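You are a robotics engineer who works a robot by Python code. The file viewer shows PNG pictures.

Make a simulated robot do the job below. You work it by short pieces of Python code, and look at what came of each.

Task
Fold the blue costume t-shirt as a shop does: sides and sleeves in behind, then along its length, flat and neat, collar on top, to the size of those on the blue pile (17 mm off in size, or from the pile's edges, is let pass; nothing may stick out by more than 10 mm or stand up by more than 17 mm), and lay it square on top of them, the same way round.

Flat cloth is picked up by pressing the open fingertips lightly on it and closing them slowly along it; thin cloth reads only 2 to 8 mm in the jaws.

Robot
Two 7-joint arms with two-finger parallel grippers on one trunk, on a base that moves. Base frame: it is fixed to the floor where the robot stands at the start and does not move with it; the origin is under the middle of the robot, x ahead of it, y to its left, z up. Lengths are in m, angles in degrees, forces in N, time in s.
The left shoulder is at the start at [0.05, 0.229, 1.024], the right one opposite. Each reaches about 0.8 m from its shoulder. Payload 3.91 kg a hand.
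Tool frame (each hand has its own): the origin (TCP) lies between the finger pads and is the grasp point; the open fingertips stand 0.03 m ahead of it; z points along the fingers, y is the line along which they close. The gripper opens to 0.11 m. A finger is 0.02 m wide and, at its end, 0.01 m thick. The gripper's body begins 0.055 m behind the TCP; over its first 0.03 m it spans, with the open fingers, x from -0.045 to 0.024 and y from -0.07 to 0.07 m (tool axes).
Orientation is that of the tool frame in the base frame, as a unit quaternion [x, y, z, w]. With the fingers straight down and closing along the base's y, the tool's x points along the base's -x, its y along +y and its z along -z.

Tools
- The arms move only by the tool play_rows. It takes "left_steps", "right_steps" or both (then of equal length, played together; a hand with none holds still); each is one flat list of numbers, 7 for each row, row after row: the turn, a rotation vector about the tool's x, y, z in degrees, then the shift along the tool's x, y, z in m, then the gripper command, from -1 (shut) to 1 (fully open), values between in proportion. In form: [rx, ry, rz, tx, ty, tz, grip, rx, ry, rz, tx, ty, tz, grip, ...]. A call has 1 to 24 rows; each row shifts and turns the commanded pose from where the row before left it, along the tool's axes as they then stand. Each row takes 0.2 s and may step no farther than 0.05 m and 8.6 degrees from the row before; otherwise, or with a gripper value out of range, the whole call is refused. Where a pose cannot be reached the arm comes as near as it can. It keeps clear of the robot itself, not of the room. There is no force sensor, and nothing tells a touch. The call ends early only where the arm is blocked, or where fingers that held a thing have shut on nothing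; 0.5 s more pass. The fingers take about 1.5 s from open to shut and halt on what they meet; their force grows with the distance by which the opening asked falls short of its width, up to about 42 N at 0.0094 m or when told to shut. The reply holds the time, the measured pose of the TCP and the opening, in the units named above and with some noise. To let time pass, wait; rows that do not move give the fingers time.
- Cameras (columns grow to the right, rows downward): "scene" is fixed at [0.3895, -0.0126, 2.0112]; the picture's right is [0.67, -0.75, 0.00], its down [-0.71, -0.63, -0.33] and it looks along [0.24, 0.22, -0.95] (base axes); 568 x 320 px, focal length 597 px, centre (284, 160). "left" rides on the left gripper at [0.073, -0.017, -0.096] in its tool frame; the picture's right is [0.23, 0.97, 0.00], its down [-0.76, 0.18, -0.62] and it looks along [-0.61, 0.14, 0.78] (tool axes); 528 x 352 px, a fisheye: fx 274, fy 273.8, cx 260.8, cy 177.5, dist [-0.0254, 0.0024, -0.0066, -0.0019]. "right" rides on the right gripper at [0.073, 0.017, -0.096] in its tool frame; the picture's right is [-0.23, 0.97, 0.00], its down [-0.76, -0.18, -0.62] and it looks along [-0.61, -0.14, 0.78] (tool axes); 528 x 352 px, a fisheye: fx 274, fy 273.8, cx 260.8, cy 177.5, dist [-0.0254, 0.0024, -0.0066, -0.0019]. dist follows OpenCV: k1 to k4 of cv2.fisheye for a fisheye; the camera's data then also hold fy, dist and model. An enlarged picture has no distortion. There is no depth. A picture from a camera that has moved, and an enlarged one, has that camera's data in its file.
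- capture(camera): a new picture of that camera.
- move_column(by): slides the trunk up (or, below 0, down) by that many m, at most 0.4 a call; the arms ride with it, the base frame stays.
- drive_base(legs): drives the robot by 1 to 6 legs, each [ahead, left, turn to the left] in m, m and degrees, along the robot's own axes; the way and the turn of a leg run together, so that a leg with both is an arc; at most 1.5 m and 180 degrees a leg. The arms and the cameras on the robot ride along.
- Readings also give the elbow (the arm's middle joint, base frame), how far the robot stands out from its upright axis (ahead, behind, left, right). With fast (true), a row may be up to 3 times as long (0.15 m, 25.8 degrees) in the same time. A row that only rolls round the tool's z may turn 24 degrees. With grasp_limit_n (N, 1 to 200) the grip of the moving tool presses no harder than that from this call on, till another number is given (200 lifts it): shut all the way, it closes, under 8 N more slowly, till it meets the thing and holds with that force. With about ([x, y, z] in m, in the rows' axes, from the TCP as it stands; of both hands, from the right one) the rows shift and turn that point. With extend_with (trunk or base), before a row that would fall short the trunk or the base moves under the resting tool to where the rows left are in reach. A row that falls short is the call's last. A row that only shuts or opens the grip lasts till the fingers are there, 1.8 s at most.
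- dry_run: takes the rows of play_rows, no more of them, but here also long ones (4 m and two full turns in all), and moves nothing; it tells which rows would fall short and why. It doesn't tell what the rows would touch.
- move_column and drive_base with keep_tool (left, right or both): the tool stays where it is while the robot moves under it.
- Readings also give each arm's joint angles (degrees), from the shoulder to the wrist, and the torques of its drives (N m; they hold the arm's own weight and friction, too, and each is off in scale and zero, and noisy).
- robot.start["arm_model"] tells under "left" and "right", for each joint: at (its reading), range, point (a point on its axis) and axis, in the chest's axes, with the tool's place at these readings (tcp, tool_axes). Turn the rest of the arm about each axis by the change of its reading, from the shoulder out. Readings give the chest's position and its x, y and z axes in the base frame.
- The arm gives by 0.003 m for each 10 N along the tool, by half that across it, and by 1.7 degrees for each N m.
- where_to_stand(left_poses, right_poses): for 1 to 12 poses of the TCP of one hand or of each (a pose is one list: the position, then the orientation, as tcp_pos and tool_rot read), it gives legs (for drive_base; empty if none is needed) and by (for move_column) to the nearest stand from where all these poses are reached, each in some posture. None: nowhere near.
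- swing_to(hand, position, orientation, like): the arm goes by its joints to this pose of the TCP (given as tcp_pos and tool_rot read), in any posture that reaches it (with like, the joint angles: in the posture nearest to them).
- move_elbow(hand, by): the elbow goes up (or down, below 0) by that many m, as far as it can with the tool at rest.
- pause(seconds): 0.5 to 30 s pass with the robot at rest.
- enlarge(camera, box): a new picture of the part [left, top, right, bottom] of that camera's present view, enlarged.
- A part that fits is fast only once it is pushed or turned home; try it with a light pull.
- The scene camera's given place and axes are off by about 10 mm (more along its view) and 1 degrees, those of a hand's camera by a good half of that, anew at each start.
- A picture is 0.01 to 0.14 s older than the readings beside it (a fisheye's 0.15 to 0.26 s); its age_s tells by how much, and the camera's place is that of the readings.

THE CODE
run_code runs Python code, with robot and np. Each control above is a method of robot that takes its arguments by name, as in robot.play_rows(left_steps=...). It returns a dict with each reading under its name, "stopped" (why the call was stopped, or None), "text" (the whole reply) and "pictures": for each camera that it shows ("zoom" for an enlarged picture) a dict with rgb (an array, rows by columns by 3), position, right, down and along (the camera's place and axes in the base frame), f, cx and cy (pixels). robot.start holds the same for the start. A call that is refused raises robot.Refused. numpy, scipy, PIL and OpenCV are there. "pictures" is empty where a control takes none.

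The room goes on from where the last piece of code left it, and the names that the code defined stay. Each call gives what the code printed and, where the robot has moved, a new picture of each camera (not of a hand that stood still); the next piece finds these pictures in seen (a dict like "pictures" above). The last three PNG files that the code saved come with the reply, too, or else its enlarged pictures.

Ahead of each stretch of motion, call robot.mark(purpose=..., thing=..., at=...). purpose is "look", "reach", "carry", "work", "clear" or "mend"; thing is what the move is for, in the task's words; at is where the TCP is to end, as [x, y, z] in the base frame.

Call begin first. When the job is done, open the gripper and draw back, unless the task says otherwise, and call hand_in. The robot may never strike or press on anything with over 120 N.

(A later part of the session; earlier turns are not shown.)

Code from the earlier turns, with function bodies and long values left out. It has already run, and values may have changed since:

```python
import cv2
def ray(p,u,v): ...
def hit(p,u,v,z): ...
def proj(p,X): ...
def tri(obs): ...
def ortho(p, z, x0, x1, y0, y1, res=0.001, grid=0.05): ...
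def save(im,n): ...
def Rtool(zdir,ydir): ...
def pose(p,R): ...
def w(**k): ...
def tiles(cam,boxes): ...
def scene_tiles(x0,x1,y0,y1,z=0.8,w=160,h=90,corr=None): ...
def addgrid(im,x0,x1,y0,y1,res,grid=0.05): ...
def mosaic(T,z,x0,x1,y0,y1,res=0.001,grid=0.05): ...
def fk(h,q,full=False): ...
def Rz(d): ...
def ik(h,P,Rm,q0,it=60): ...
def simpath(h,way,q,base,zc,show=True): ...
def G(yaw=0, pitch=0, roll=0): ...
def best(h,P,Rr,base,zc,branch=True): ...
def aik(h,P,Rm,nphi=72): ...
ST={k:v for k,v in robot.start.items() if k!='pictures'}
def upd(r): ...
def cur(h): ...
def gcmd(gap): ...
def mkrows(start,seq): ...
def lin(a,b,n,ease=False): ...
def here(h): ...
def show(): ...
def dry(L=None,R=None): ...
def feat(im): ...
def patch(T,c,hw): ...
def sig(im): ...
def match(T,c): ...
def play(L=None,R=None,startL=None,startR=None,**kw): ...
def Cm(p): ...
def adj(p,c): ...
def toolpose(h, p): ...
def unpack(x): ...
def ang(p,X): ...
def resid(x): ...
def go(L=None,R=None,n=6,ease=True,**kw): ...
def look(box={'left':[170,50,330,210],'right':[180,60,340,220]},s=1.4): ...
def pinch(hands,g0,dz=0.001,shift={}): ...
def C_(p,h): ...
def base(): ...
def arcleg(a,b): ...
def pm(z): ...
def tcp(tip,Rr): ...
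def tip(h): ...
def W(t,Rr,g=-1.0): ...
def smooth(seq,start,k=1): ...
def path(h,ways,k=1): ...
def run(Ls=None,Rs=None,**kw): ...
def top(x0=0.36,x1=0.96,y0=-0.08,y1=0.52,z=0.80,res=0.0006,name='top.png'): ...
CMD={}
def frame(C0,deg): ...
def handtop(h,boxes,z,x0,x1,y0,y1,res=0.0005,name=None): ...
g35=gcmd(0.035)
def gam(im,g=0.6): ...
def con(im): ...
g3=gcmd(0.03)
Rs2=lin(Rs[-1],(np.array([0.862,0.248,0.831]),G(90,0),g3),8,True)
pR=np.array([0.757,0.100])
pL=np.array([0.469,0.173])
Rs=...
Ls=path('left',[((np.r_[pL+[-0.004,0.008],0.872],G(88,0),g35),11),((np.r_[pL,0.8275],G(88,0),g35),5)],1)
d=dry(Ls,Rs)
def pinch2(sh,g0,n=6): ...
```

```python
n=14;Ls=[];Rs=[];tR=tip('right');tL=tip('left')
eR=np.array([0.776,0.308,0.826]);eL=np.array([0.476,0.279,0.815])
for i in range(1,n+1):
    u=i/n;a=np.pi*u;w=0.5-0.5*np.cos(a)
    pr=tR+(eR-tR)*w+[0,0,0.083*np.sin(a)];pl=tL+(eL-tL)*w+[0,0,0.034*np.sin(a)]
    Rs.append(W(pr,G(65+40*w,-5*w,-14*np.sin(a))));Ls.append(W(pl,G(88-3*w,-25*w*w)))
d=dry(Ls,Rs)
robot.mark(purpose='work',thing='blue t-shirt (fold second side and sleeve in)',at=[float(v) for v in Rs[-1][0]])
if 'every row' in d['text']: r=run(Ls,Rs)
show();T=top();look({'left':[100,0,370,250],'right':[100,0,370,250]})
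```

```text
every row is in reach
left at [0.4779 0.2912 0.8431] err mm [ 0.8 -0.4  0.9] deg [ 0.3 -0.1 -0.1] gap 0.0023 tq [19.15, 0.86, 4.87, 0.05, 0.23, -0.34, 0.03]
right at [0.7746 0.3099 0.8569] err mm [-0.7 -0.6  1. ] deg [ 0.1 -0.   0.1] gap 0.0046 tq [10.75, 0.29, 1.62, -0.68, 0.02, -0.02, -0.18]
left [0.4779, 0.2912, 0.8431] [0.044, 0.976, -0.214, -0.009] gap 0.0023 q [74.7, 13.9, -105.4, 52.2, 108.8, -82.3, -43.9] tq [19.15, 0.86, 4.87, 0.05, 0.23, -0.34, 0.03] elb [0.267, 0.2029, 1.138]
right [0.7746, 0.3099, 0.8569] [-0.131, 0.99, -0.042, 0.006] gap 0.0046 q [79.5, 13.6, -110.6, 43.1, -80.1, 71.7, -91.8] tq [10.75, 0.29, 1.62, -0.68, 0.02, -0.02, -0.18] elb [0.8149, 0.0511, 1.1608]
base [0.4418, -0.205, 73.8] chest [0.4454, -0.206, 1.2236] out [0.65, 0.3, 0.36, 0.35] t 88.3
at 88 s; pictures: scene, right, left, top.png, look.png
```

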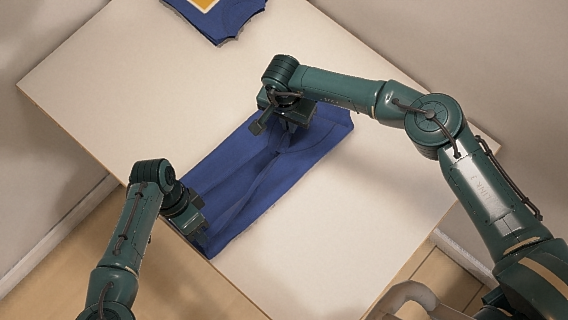

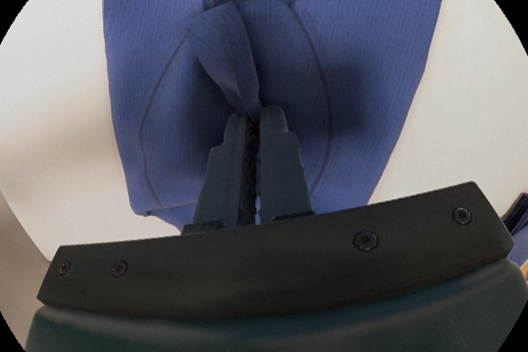

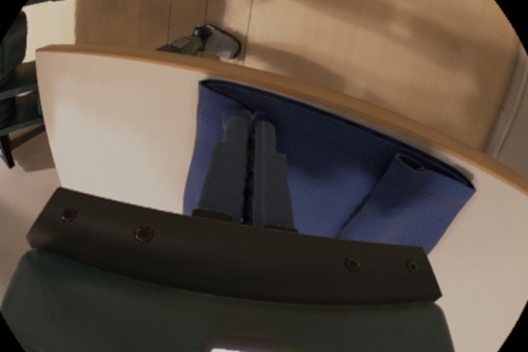

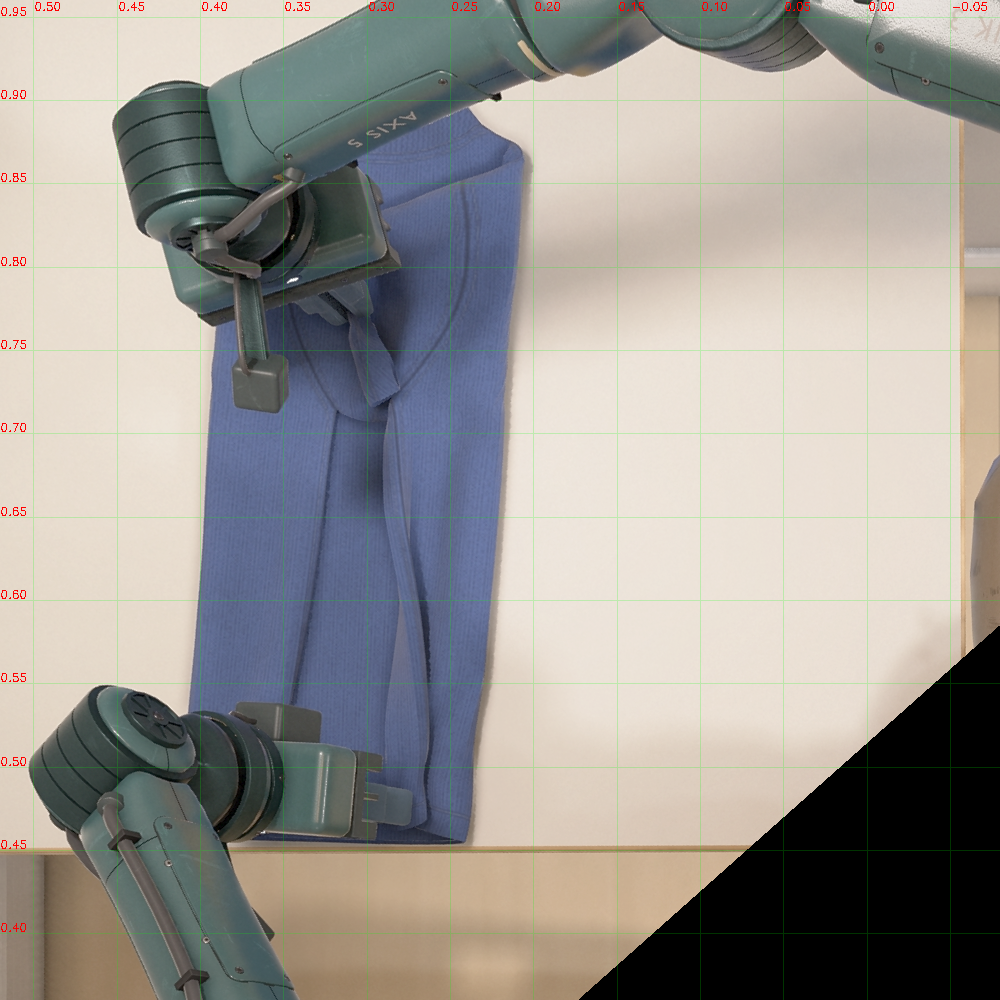

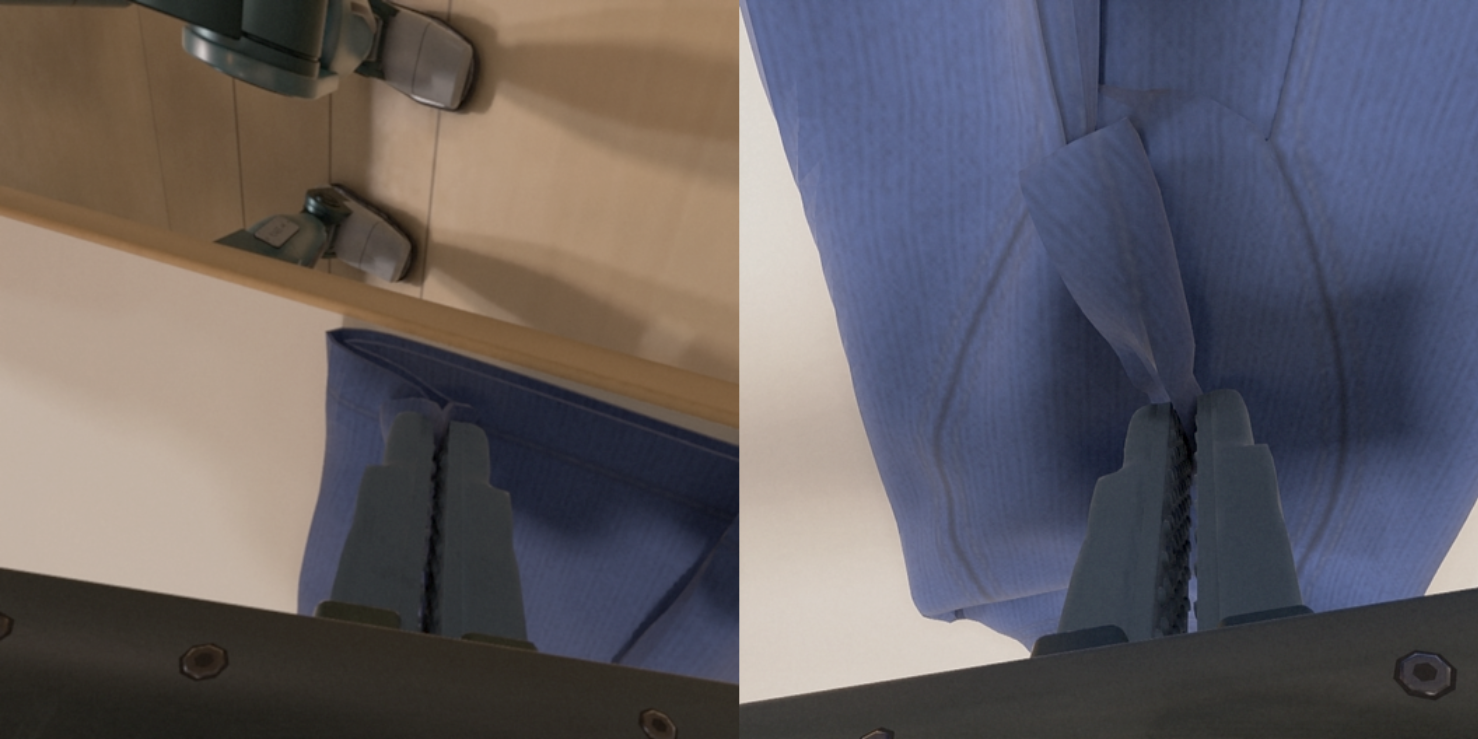

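```python
robot.mark(purpose='work',thing='blue t-shirt (fold second side and sleeve in)',at=[0.775,0.304,0.847])
Rs=path('right',[(W([0.775,0.302,0.817],G(108,-5)),3)],0)
Ls=path('left',[(W([0.474,0.273,0.811],G(86,-25)),3)],0)
r=run(Ls,Rs)
robot.mark(purpose='clear',thing='blue t-shirt',at=[0.775,0.304,0.88])
Rs=path('right',[(W([0.775,0.304,0.821],G(108,-5),gcmd(0.05)),4),(W([0.775,0.304,0.85],G(108,0),gcmd(0.05)),3)],0)
Ls=path('left',[(W([0.474,0.278,0.82],G(86,-15),gcmd(0.045)),4),(W([0.474,0.28,0.85],G(86,-5),gcmd(0.045)),3)],0)
r=run(Ls,Rs)
T=top();look({'left':[130,20,400,250],'right':[130,0,400,250]})
```

```text
left at [0.475  0.2854 0.8391] err mm [ 0.1 -0.2  0.9] deg [-0.2 -0.1 -0.2] gap 0.0023 tq [18.73, 0.57, 5.2, 0.04, 0.31, -0.44, -0.04]
right at [0.7745 0.3038 0.8481] err mm [ 0.3 -0.7  1.2] deg [ 0.3 -0.1 -0.3] gap 0.0046 tq [10.7, 0.57, 2.34, -0.89, 0.12, 0.06, -0.21]
left at [0.4742 0.2826 0.8812] err mm [ 0.  -0.   1.3] deg [-0.   0.1 -0.1] gap 0.0452 tq [16.94, 0.27, 7.22, -0.32, 0.21, -0.17, -0.06]
right at [0.7753 0.3046 0.8813] err mm [0.3 0.6 1.3] deg [-0.1 -0.2  0.2] gap 0.0505 tq [9.83, -0.35, 2.88, -1.1, 0.29, 0.05, -0.27]
at 91 s; pictures: scene, right, left, top.png, look.png
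```

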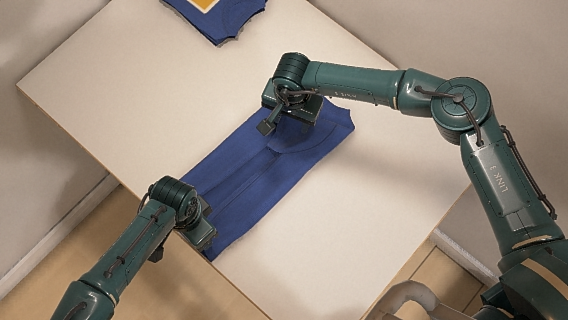

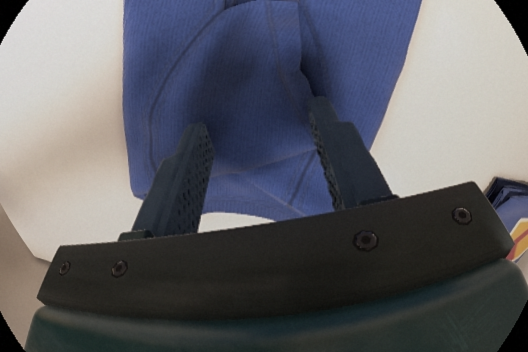

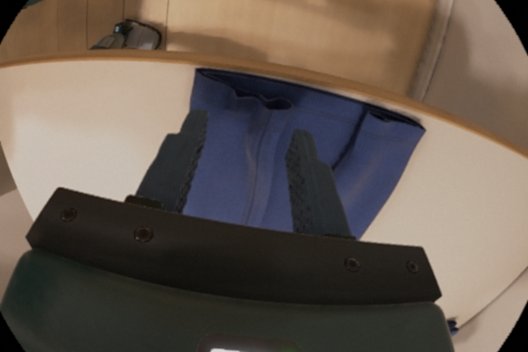

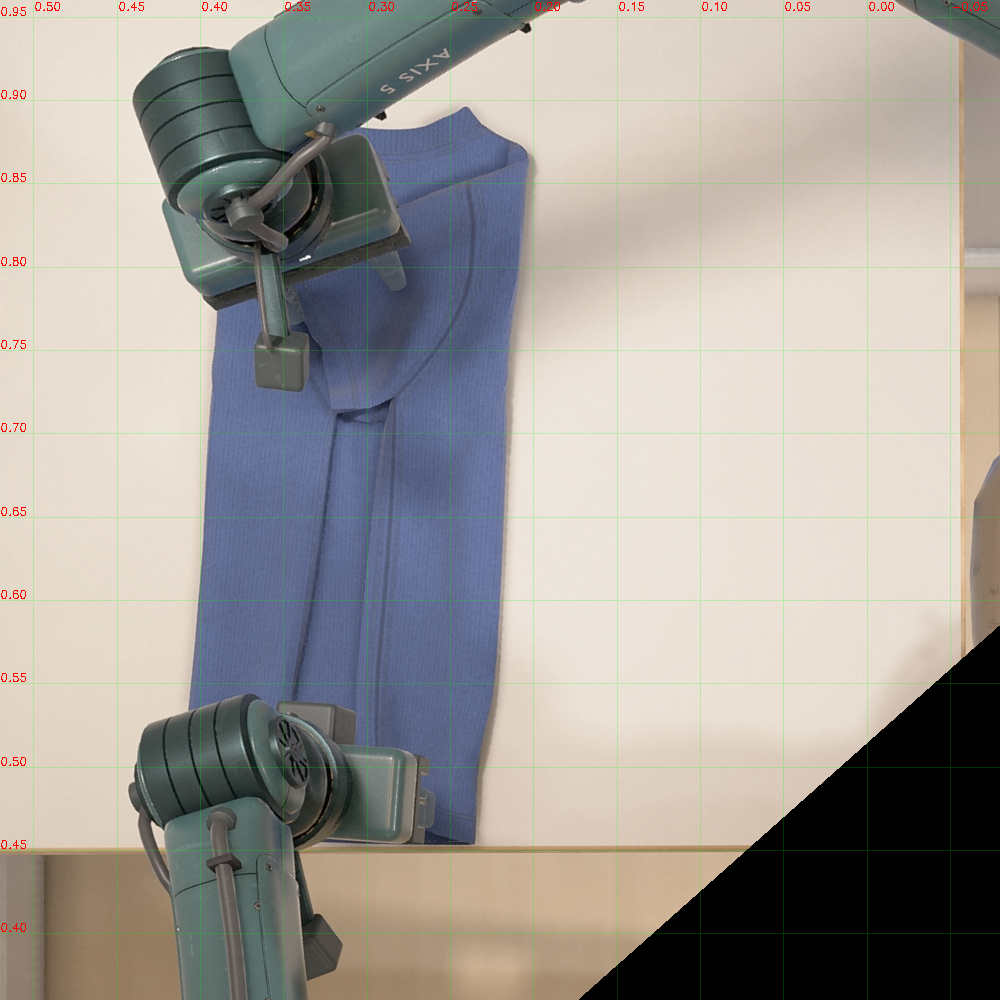

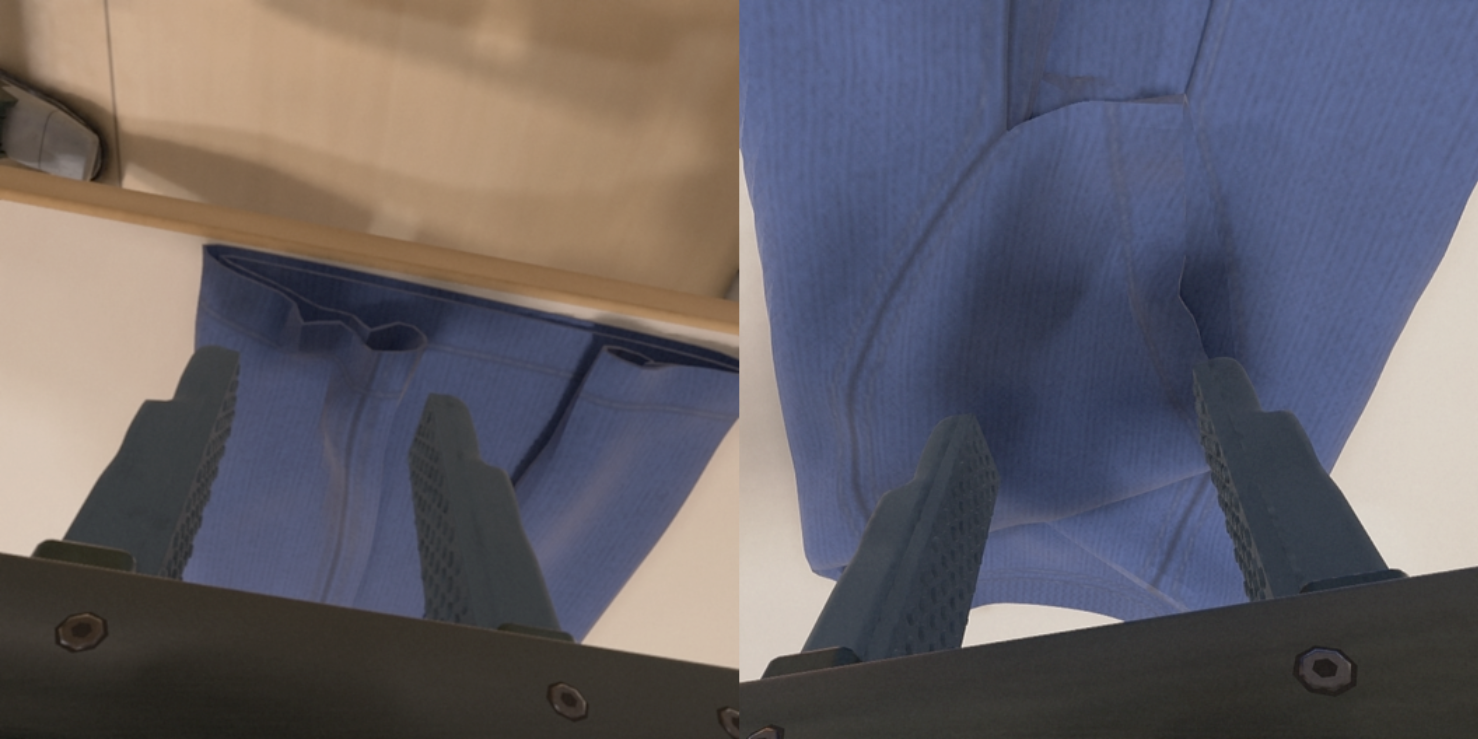

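```python
def rel(P,Rr,b_from,b_to):
    q=Rz(b_to[2]-b_from[2]);return q.apply(np.array(P)-[b_from[0],b_from[1],0])+[b_to[0],b_to[1],0],q*Rr
BF=(0.28,0.28,0);g38=gcmd(0.038)
tR_=rel([0.845,0.218,0.885],G(0,0,6),BF,base());tL_=rel([0.853,0.368,0.885],G(0,0,-12),BF,base())
Rs=path('right',[(W(tR_[0],tR_[1],g38),8)],0);Ls=path('left',[(W(tL_[0],tL_[1],g38),8)],0)
d=dry(Ls,Rs)
robot.mark(purpose='reach',thing='blue t-shirt shoulders',at=[0.845,0.215,0.915])
if 'every row' in d['text']: r=run(Ls,Rs)
show();T=top()
```

```text
every row is in reach
left at [0.5143 0.3705 0.9156] err mm [ 0.6 -0.2  1.3] deg [ 0.2 -0.1 -0.1] gap 0.0391 tq [19.03, 0.76, 6.75, 0.06, 0.12, 0.26, -0.05]
right at [0.6648 0.3185 0.9157] err mm [ 0.2 -0.3  0.9] deg [-0.   0.3 -0.2] gap 0.0395 tq [10.65, -0.74, 3.04, -0.73, 0.12, -0.03, -0.24]
left [0.5143, 0.3705, 0.9156] [0.14, 0.985, -0.013, 0.104] gap 0.0391 q [82.9, 19.4, -102.0, 61.4, 100.4, -66.2, -50.7] tq [19.03, 0.76, 6.75, 0.06, 0.12, 0.26, -0.05] elb [0.2401, 0.2139, 1.1821]
right [0.6648, 0.3185, 0.9157] [0.142, 0.988, 0.007, -0.054] gap 0.0395 q [86.6, 13.0, -109.0, 60.4, -78.3, 66.8, -44.7] tq [10.65, -0.74, 3.04, -0.73, 0.12, -0.03, -0.24] elb [0.8129, 0.0581, 1.1989]
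base [0.4418, -0.205, 73.8] chest [0.4455, -0.206, 1.2232] out [0.63, 0.3, 0.38, 0.35] t 93.3
at 93 s; pictures: scene, right, left, top.png
```

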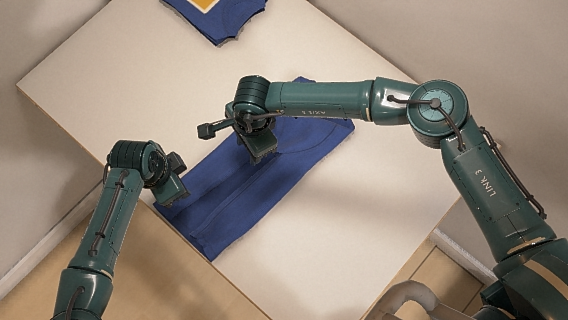

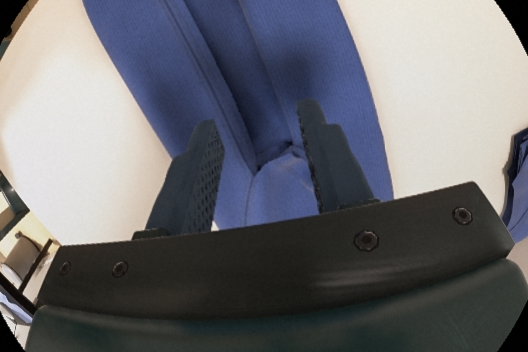

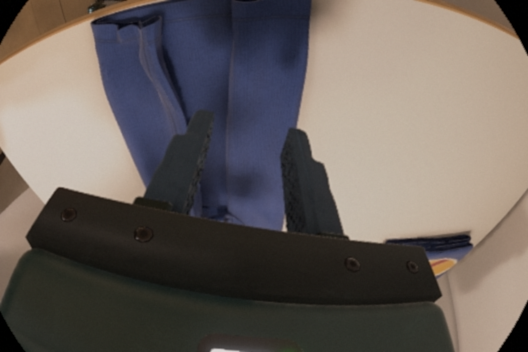

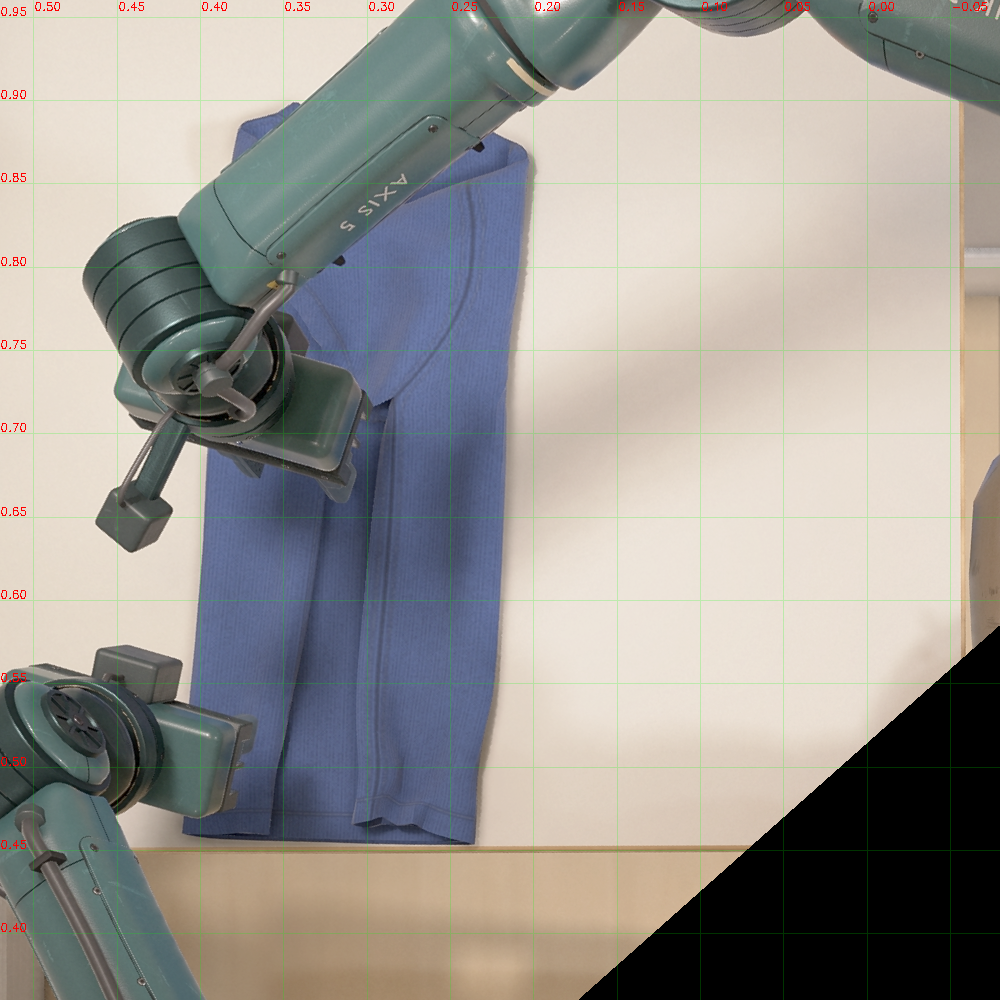

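```python
za=C_(robot.enlarge(camera='right',box=[200,100,340,240])['pictures']['zoom'],'right');save(cv2.resize(gam(za['rgb']),None,fx=1.6,fy=1.6),'a.png')
robot.mark(purpose='reach',thing='blue t-shirt shoulders',at=[0.845,0.215,0.915])
mid=(0.25,-0.13,40)
r=upd(robot.drive_base(legs=[arcleg(base(),mid),arcleg(mid,BF)]));CMD={};print(base());show()
Tq=handtop('left',[[130,30,400,240]],0.803,0.7,0.95,0.15,0.45,0.0004,'b.png')
Tq=handtop('right',[[130,0,400,240]],0.803,0.7,0.95,0.15,0.45,0.0004,'c.png')
```

```text
[ 0.2876      0.2735     -1.06006298]
left [0.862, 0.3564, 0.9155] [0.71, 0.697, -0.073, 0.075] gap 0.0391 q [82.9, 19.5, -102.0, 61.6, 100.3, -66.1, -50.6] tq [19.45, 0.71, 6.45, 0.02, 0.17, 0.24, 0.01] elb [0.6389, 0.5809, 1.183]
right [0.8508, 0.1979, 0.916] [0.712, 0.7, 0.037, -0.036] gap 0.0395 q [86.7, 12.8, -109.0, 60.3, -78.4, 67.0, -44.8] tq [10.41, 0.05, 2.95, -0.52, 0.16, -0.17, -0.17] elb [0.638, -0.012, 1.1989]
base [0.2884, 0.2735, -1.0] chest [0.2876, 0.2735, 1.2234] out [0.63, 0.3, 0.38, 0.35] t 99.1
at 99 s; pictures: scene, right, left, a.png, b.png, c.png
```

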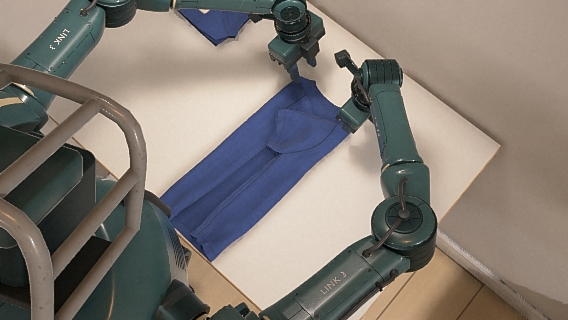

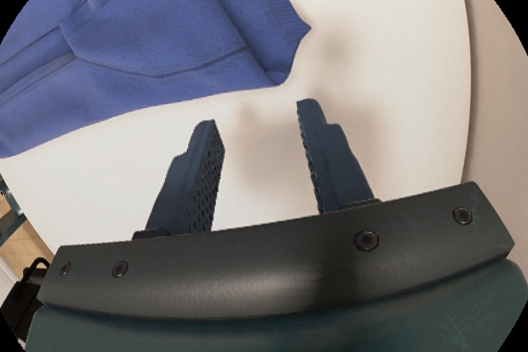

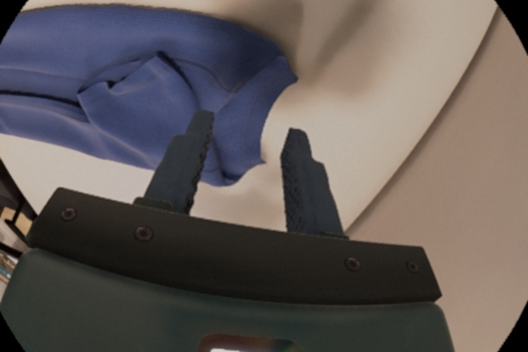

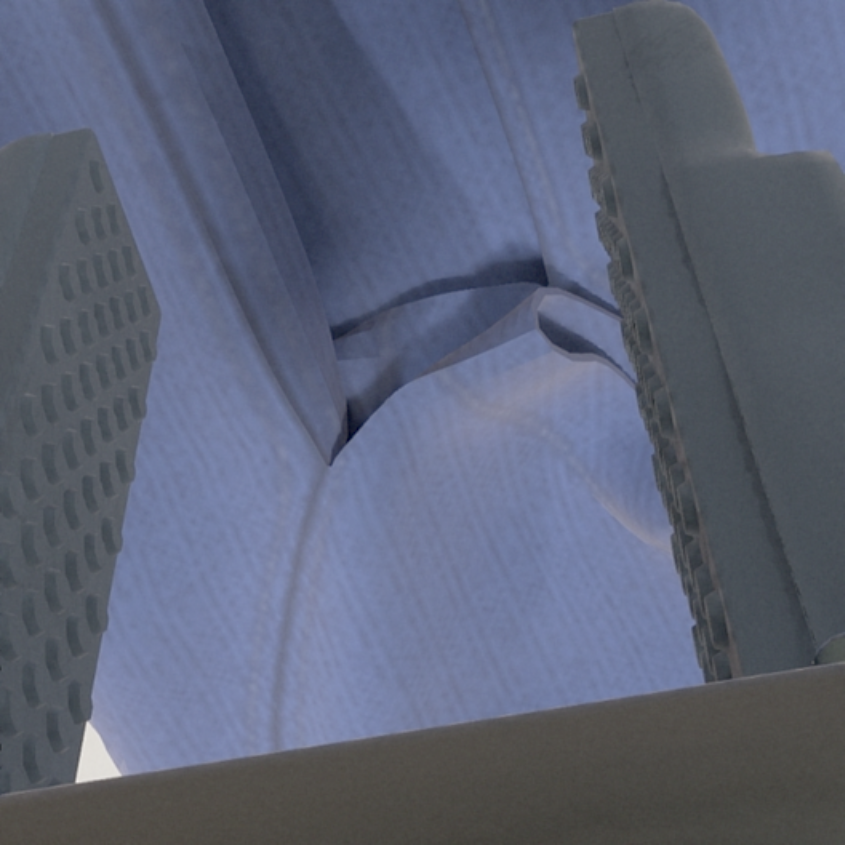

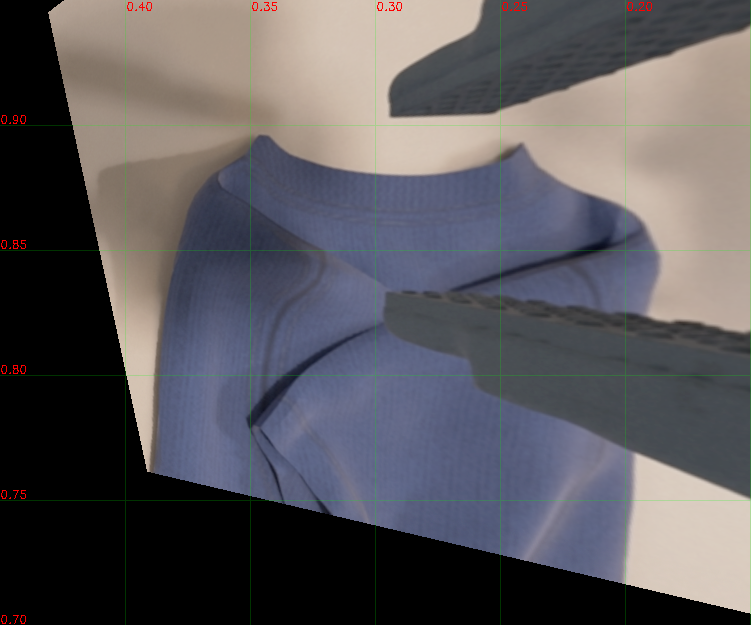

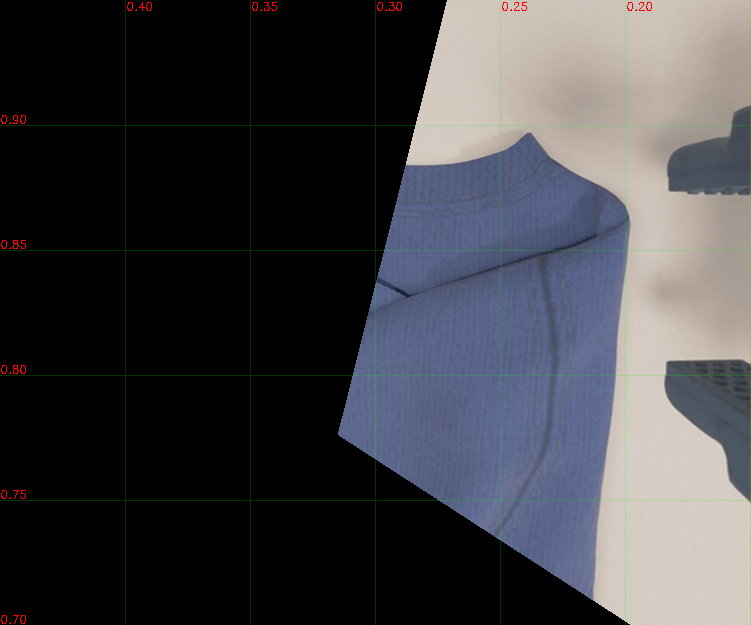

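```python
RL_,RR_=G(0,-3,-9),G(0,-3,5)
Rs=path('right',[(W([0.852,0.222,0.835],RR_,g38),4),(W([0.852,0.222,0.803],RR_,g38),4)],1)
Ls=path('left',[(W([0.863,0.358,0.835],RL_,g38),4),(W([0.863,0.358,0.802],RL_,g38),4)],1)
d=dry(Ls,Rs)
robot.mark(purpose='reach',thing='blue t-shirt shoulders',at=[0.853,0.22,0.835])
if 'every row' in d['text']: r=run(Ls,Rs)
show();look({'left':[150,40,350,240],'right':[150,40,350,240]})
```

```text
every row is in reach
left at [0.8638 0.3623 0.8324] err mm [-0.8 -0.4  0.8] deg [-0.1 -0.1  0. ] gap 0.038 tq [18.67, 0.12, 4.23, -0.24, 0.15, -0.09, -0.07]
right at [0.8536 0.2195 0.8359] err mm [0.  0.1 3.1] deg [ 0.1  0.2 -0. ] gap 0.0376 tq [8.27, -0.1, 0.66, -0.49, 0.04, -0.07, -0.2]
left [0.8638, 0.3623, 0.8324] [0.703, 0.706, -0.074, 0.038] gap 0.038 q [73.4, 11.4, -101.5, 44.1, 99.0, -65.6, -58.1] tq [18.67, 0.12, 4.23, -0.24, 0.15, -0.09, -0.07] elb [0.6361, 0.5381, 1.1319]
right [0.8536, 0.2195, 0.8359] [0.707, 0.705, 0.012, -0.051] gap 0.0376 q [75.7, 1.3, -108.9, 38.6, -77.6, 66.4, -55.0] tq [8.27, -0.1, 0.66, -0.49, 0.04, -0.07, -0.2] elb [0.6329, 0.05, 1.1401]
base [0.2884, 0.2735, -1.0] chest [0.2871, 0.2731, 1.2235] out [0.64, 0.3, 0.34, 0.3] t 101.3
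at 101 s; pictures: scene, right, left, look.png
```

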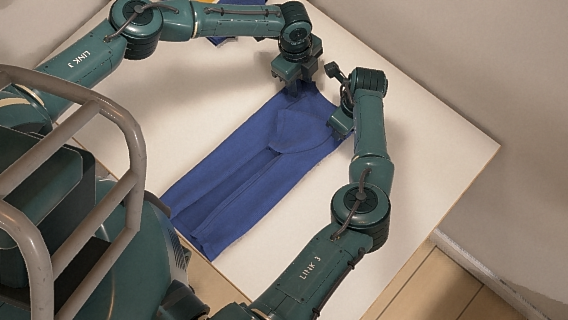

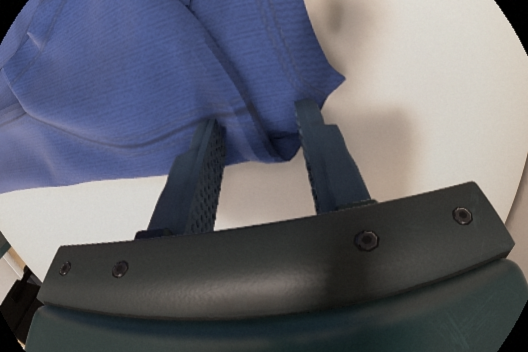

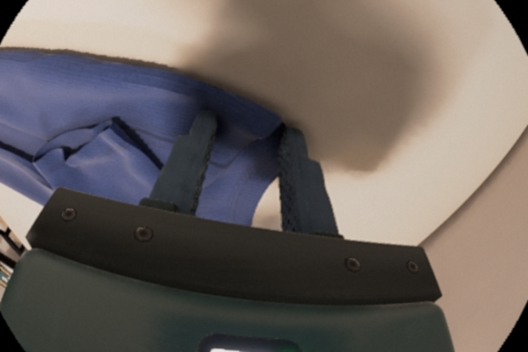

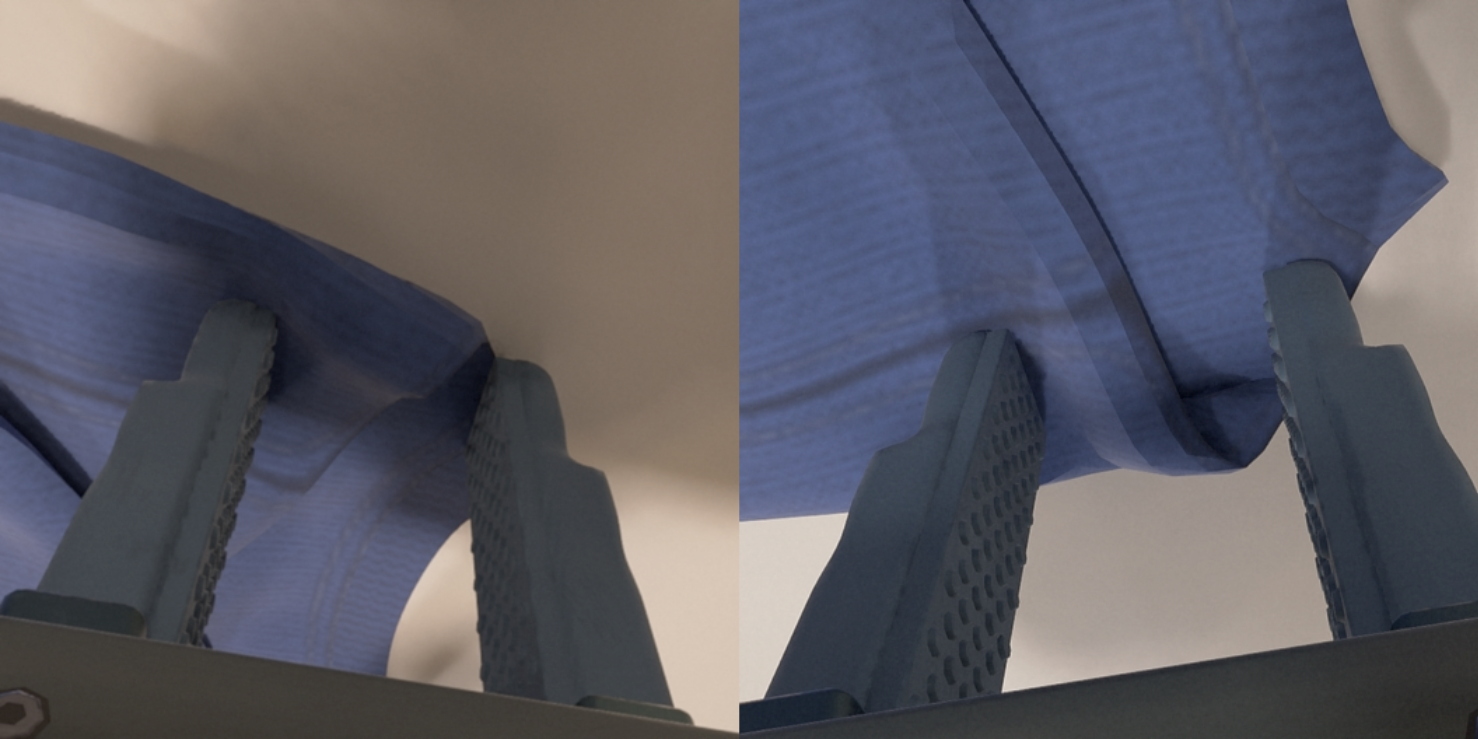

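```python
r=run(path('left',[(W([0.863,0.358,0.7992],RL_,g38),2)],0),None)
pinch2({'left':[-0.012,0,0],'right':[-0.012,0,0]},0.038,7);look({'left':[150,40,350,240],'right':[150,40,350,240]})
```

```text
left at [0.8643 0.3627 0.832 ] err mm [-0.3  0.   3.2] deg [-0.1 -0.1  0. ] gap 0.038 tq [16.27, 0.33, 3.62, -0.3, -0.01, 0.01, -0.06]
left at [0.8529 0.3613 0.8325] err mm [ 0.3 -1.4  3.7] deg [-0.1  0.1  0.2] gap 0.0038 tq [14.81, 0.66, 2.95, -0.47, 0.0, -0.13, -0.07]
right at [0.8428 0.2194 0.8366] err mm [1.2 0.  3.8] deg [ 0.2 -0.2  0.1] gap 0.0049 tq [7.29, -0.44, 0.4, -0.17, 0.26, 0.17, -0.21]
at 104 s; pictures: scene, right, left, look.png
```

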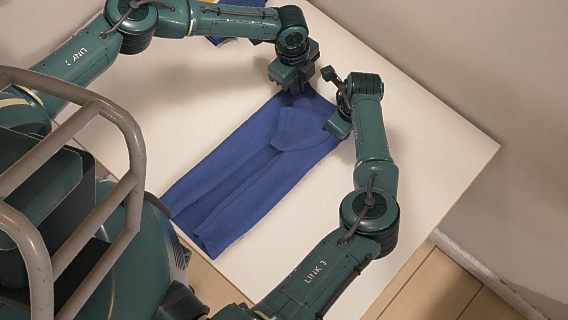

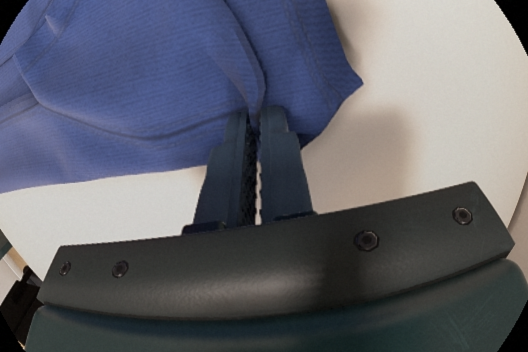

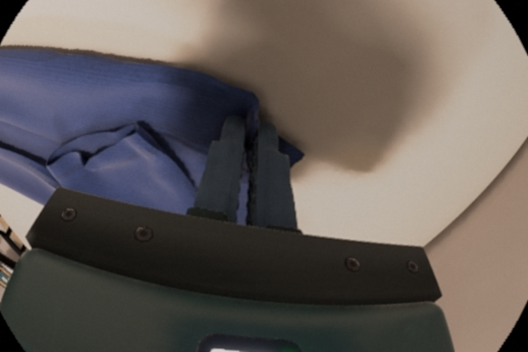

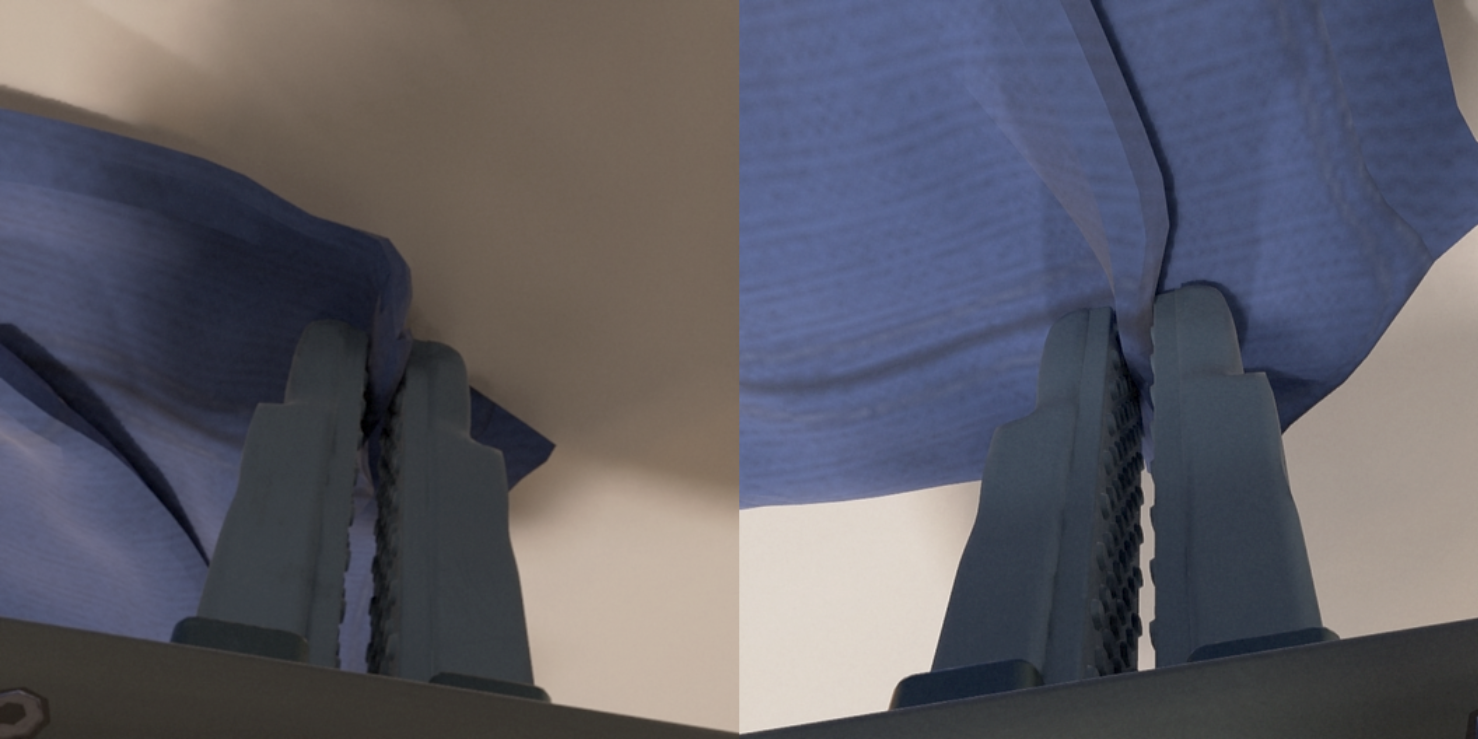

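```python
T=top(0.40,0.96,0.12,0.48,0.802,0.0005)
Tq=handtop('left',[[130,30,400,240]],0.801,0.78,0.93,0.25,0.42,0.0003,'b.png')
Tq=handtop('right',[[130,0,400,240]],0.801,0.78,0.93,0.15,0.32,0.0003,'c.png')
print(tip('left'),tip('right'))
```

```text
[0.85130998 0.35655839 0.80291979] [0.84135904 0.2221124  0.80675764]
at 104 s; pictures: top.png, b.png, c.png
```

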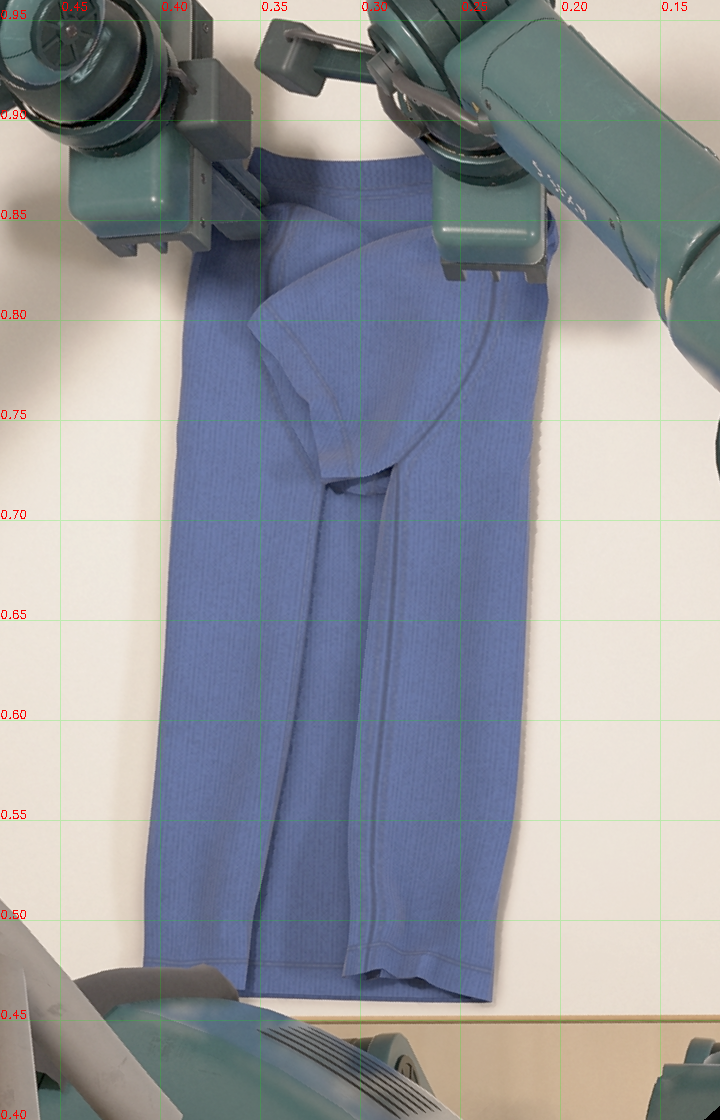

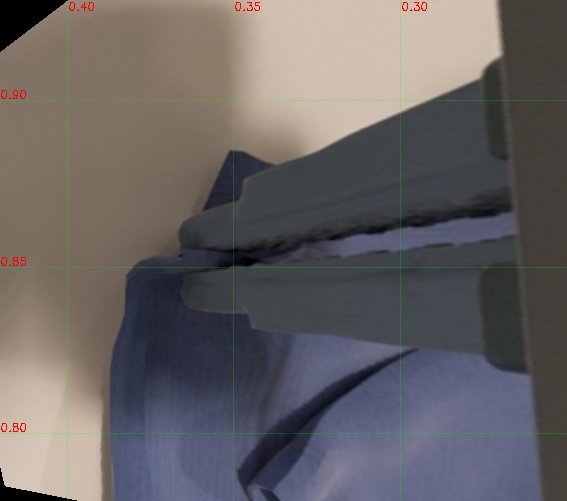

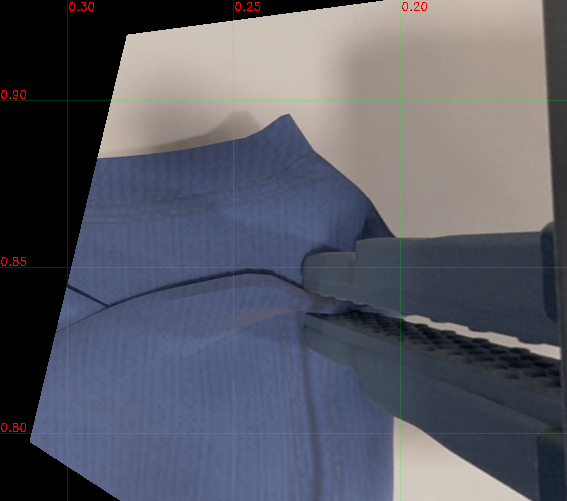

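```python
tR=tip('right');tL=tip('left');n=12;Ls=[];Rs=[]
ax=np.array([0.998,-0.065,0])
for i in range(1,n+1):
    u=i/n;u=0.6*u+0.4*(0.5-0.5*np.cos(np.pi*u));a=np.pi/2*u
    dv=-ax*0.18*(1-np.cos(a))+[0,0,0.172*np.sin(a)]
    pt=-3+30*u*u
    Rs.append(W(tR+dv,G(-1.5*u,pt,5)));Ls.append(W(tL+dv+[0,0.002*u,0.001*u],G(-1.5*u,pt,-9)))
d=dry(Ls,Rs);simpath('left',[(a[0],a[1]) for a in Ls[3::4]],ST['left_joint angles'],base(),1.223)
robot.mark(purpose='work',thing='blue t-shirt (fold along its length)',at=[0.655,0.232,1.005])
if 'every row' in d['text']: r=run(Ls,Rs)
show();look({'left':[60,0,360,260],'right':[60,0,360,260]})
```

```text
every row is in reach
l [0.832 0.363 0.911] err 0.000/0.000 [  84   23 -103   71   96  -67  -43] elb [0.63 0.6  1.19] wr [0.83 0.39 1.1 ]
l [0.747 0.369 0.986] err 0.000/0.000 [  93   38 -103  109   80  -66  -17] elb [0.6  0.67 1.23] wr [0.71 0.4  1.17]
l [0.658 0.375 1.002] err 0.000/0.000 [  91   45 -104  138   52  -74    7] elb [0.58 0.7  1.22] wr [0.57 0.41 1.17]
left at [0.6577 0.3754 1.0025] err mm [-0.6  0.1  0.2] deg [-0.2  0.1  0.1] gap 0.0034 tq [11.53, 0.0, 6.34, 0.05, -0.21, -0.17, -0.01]
right at [0.6489 0.2314 1.0056] err mm [ 0.8 -0.2  0.2] deg [-0.   0.2 -0.1] gap 0.0023 tq [6.41, 1.08, 2.97, -0.53, -0.27, 0.08, -0.23]
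left [0.6577, 0.3754, 1.0025] [0.706, 0.664, 0.106, 0.22] gap 0.0034 q [97.5, 43.8, -111.0, 138.1, 52.7, -69.8, 10.7] tq [11.53, 0.0, 6.34, 0.05, -0.21, -0.17, -0.01] elb [0.5811, 0.698, 1.2481]
right [0.6489, 0.2314, 1.0056] [0.69, 0.685, 0.192, 0.137] gap 0.0023 q [107.2, 19.4, -115.9, 130.4, -118.9, 70.5, 27.9] tq [6.41, 1.08, 2.97, -0.53, -0.27, 0.08, -0.23] elb [0.619, -0.048, 1.304]
base [0.2884, 0.2735, -1.0] chest [0.2877, 0.2733, 1.224] out [0.4, 0.3, 0.5, 0.38] t 106.9
at 108 s; pictures: scene, right, left, look.png
```

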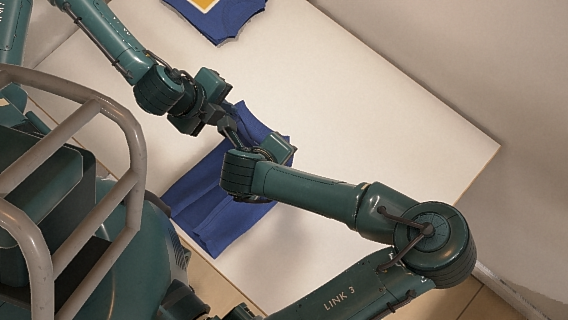

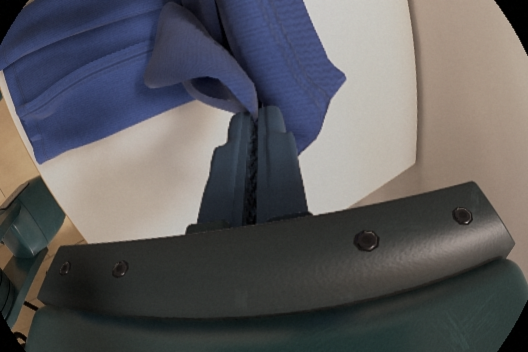

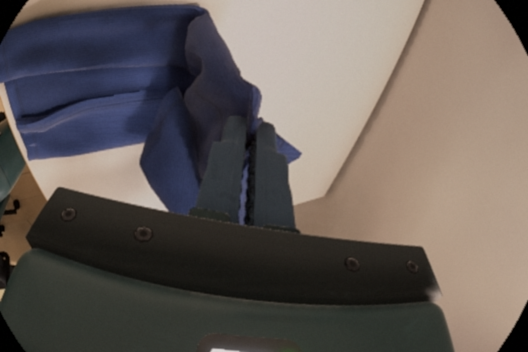

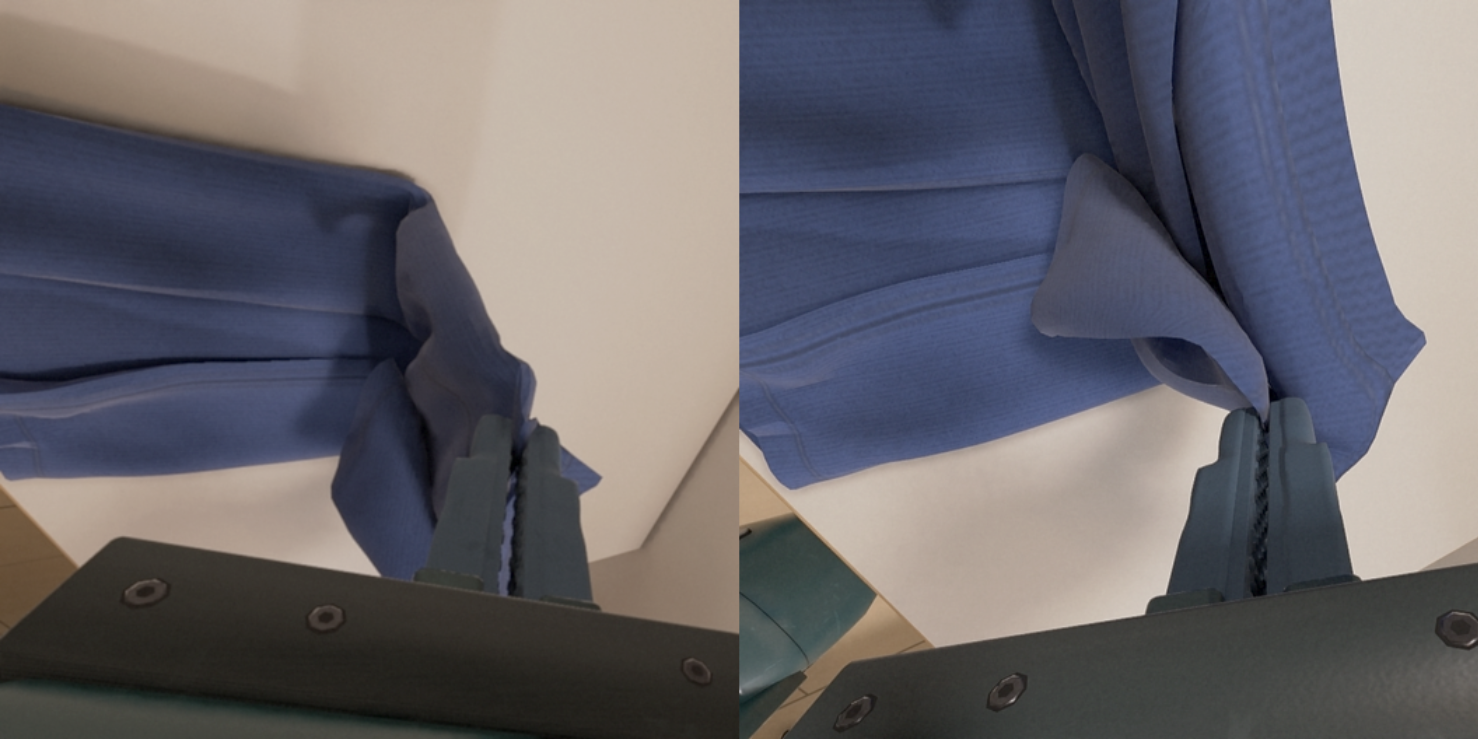

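```python
l=C_(seen['left'],'left');r_=C_(seen['right'],'right')
print('tip',tri([(r_,146,84),(l,141,160)]));print('corner',tri([(r_,168,3),(l,178,88)]))
za=C_(robot.enlarge(camera='right',box=[120,0,290,140])['pictures']['zoom'],'right')
zb=C_(robot.enlarge(camera='left',box=[110,50,280,220])['pictures']['zoom'],'left')
zc=C_(robot.enlarge(camera='scene',box=[180,90,320,230])['pictures']['zoom'],'scene')
save(cv2.resize(np.hstack([gam(zb['rgb'],0.5),gam(za['rgb'],0.6)]),None,fx=1.4,fy=1.4),'a.png');save(cv2.resize(gam(zc['rgb']),None,fx=2,fy=2),'b.png')
```

```text
tip (array([0.61552287, 0.26255385, 0.87262788]), [array([-2.6,  1.3]), array([ 2.2, -0.5])])
corner (array([0.65897034, 0.32381854, 0.8445587 ]), [array([-0.7,  0.3]), array([ 0.7, -0.1])])
at 108 s; pictures: a.png, b.png
```

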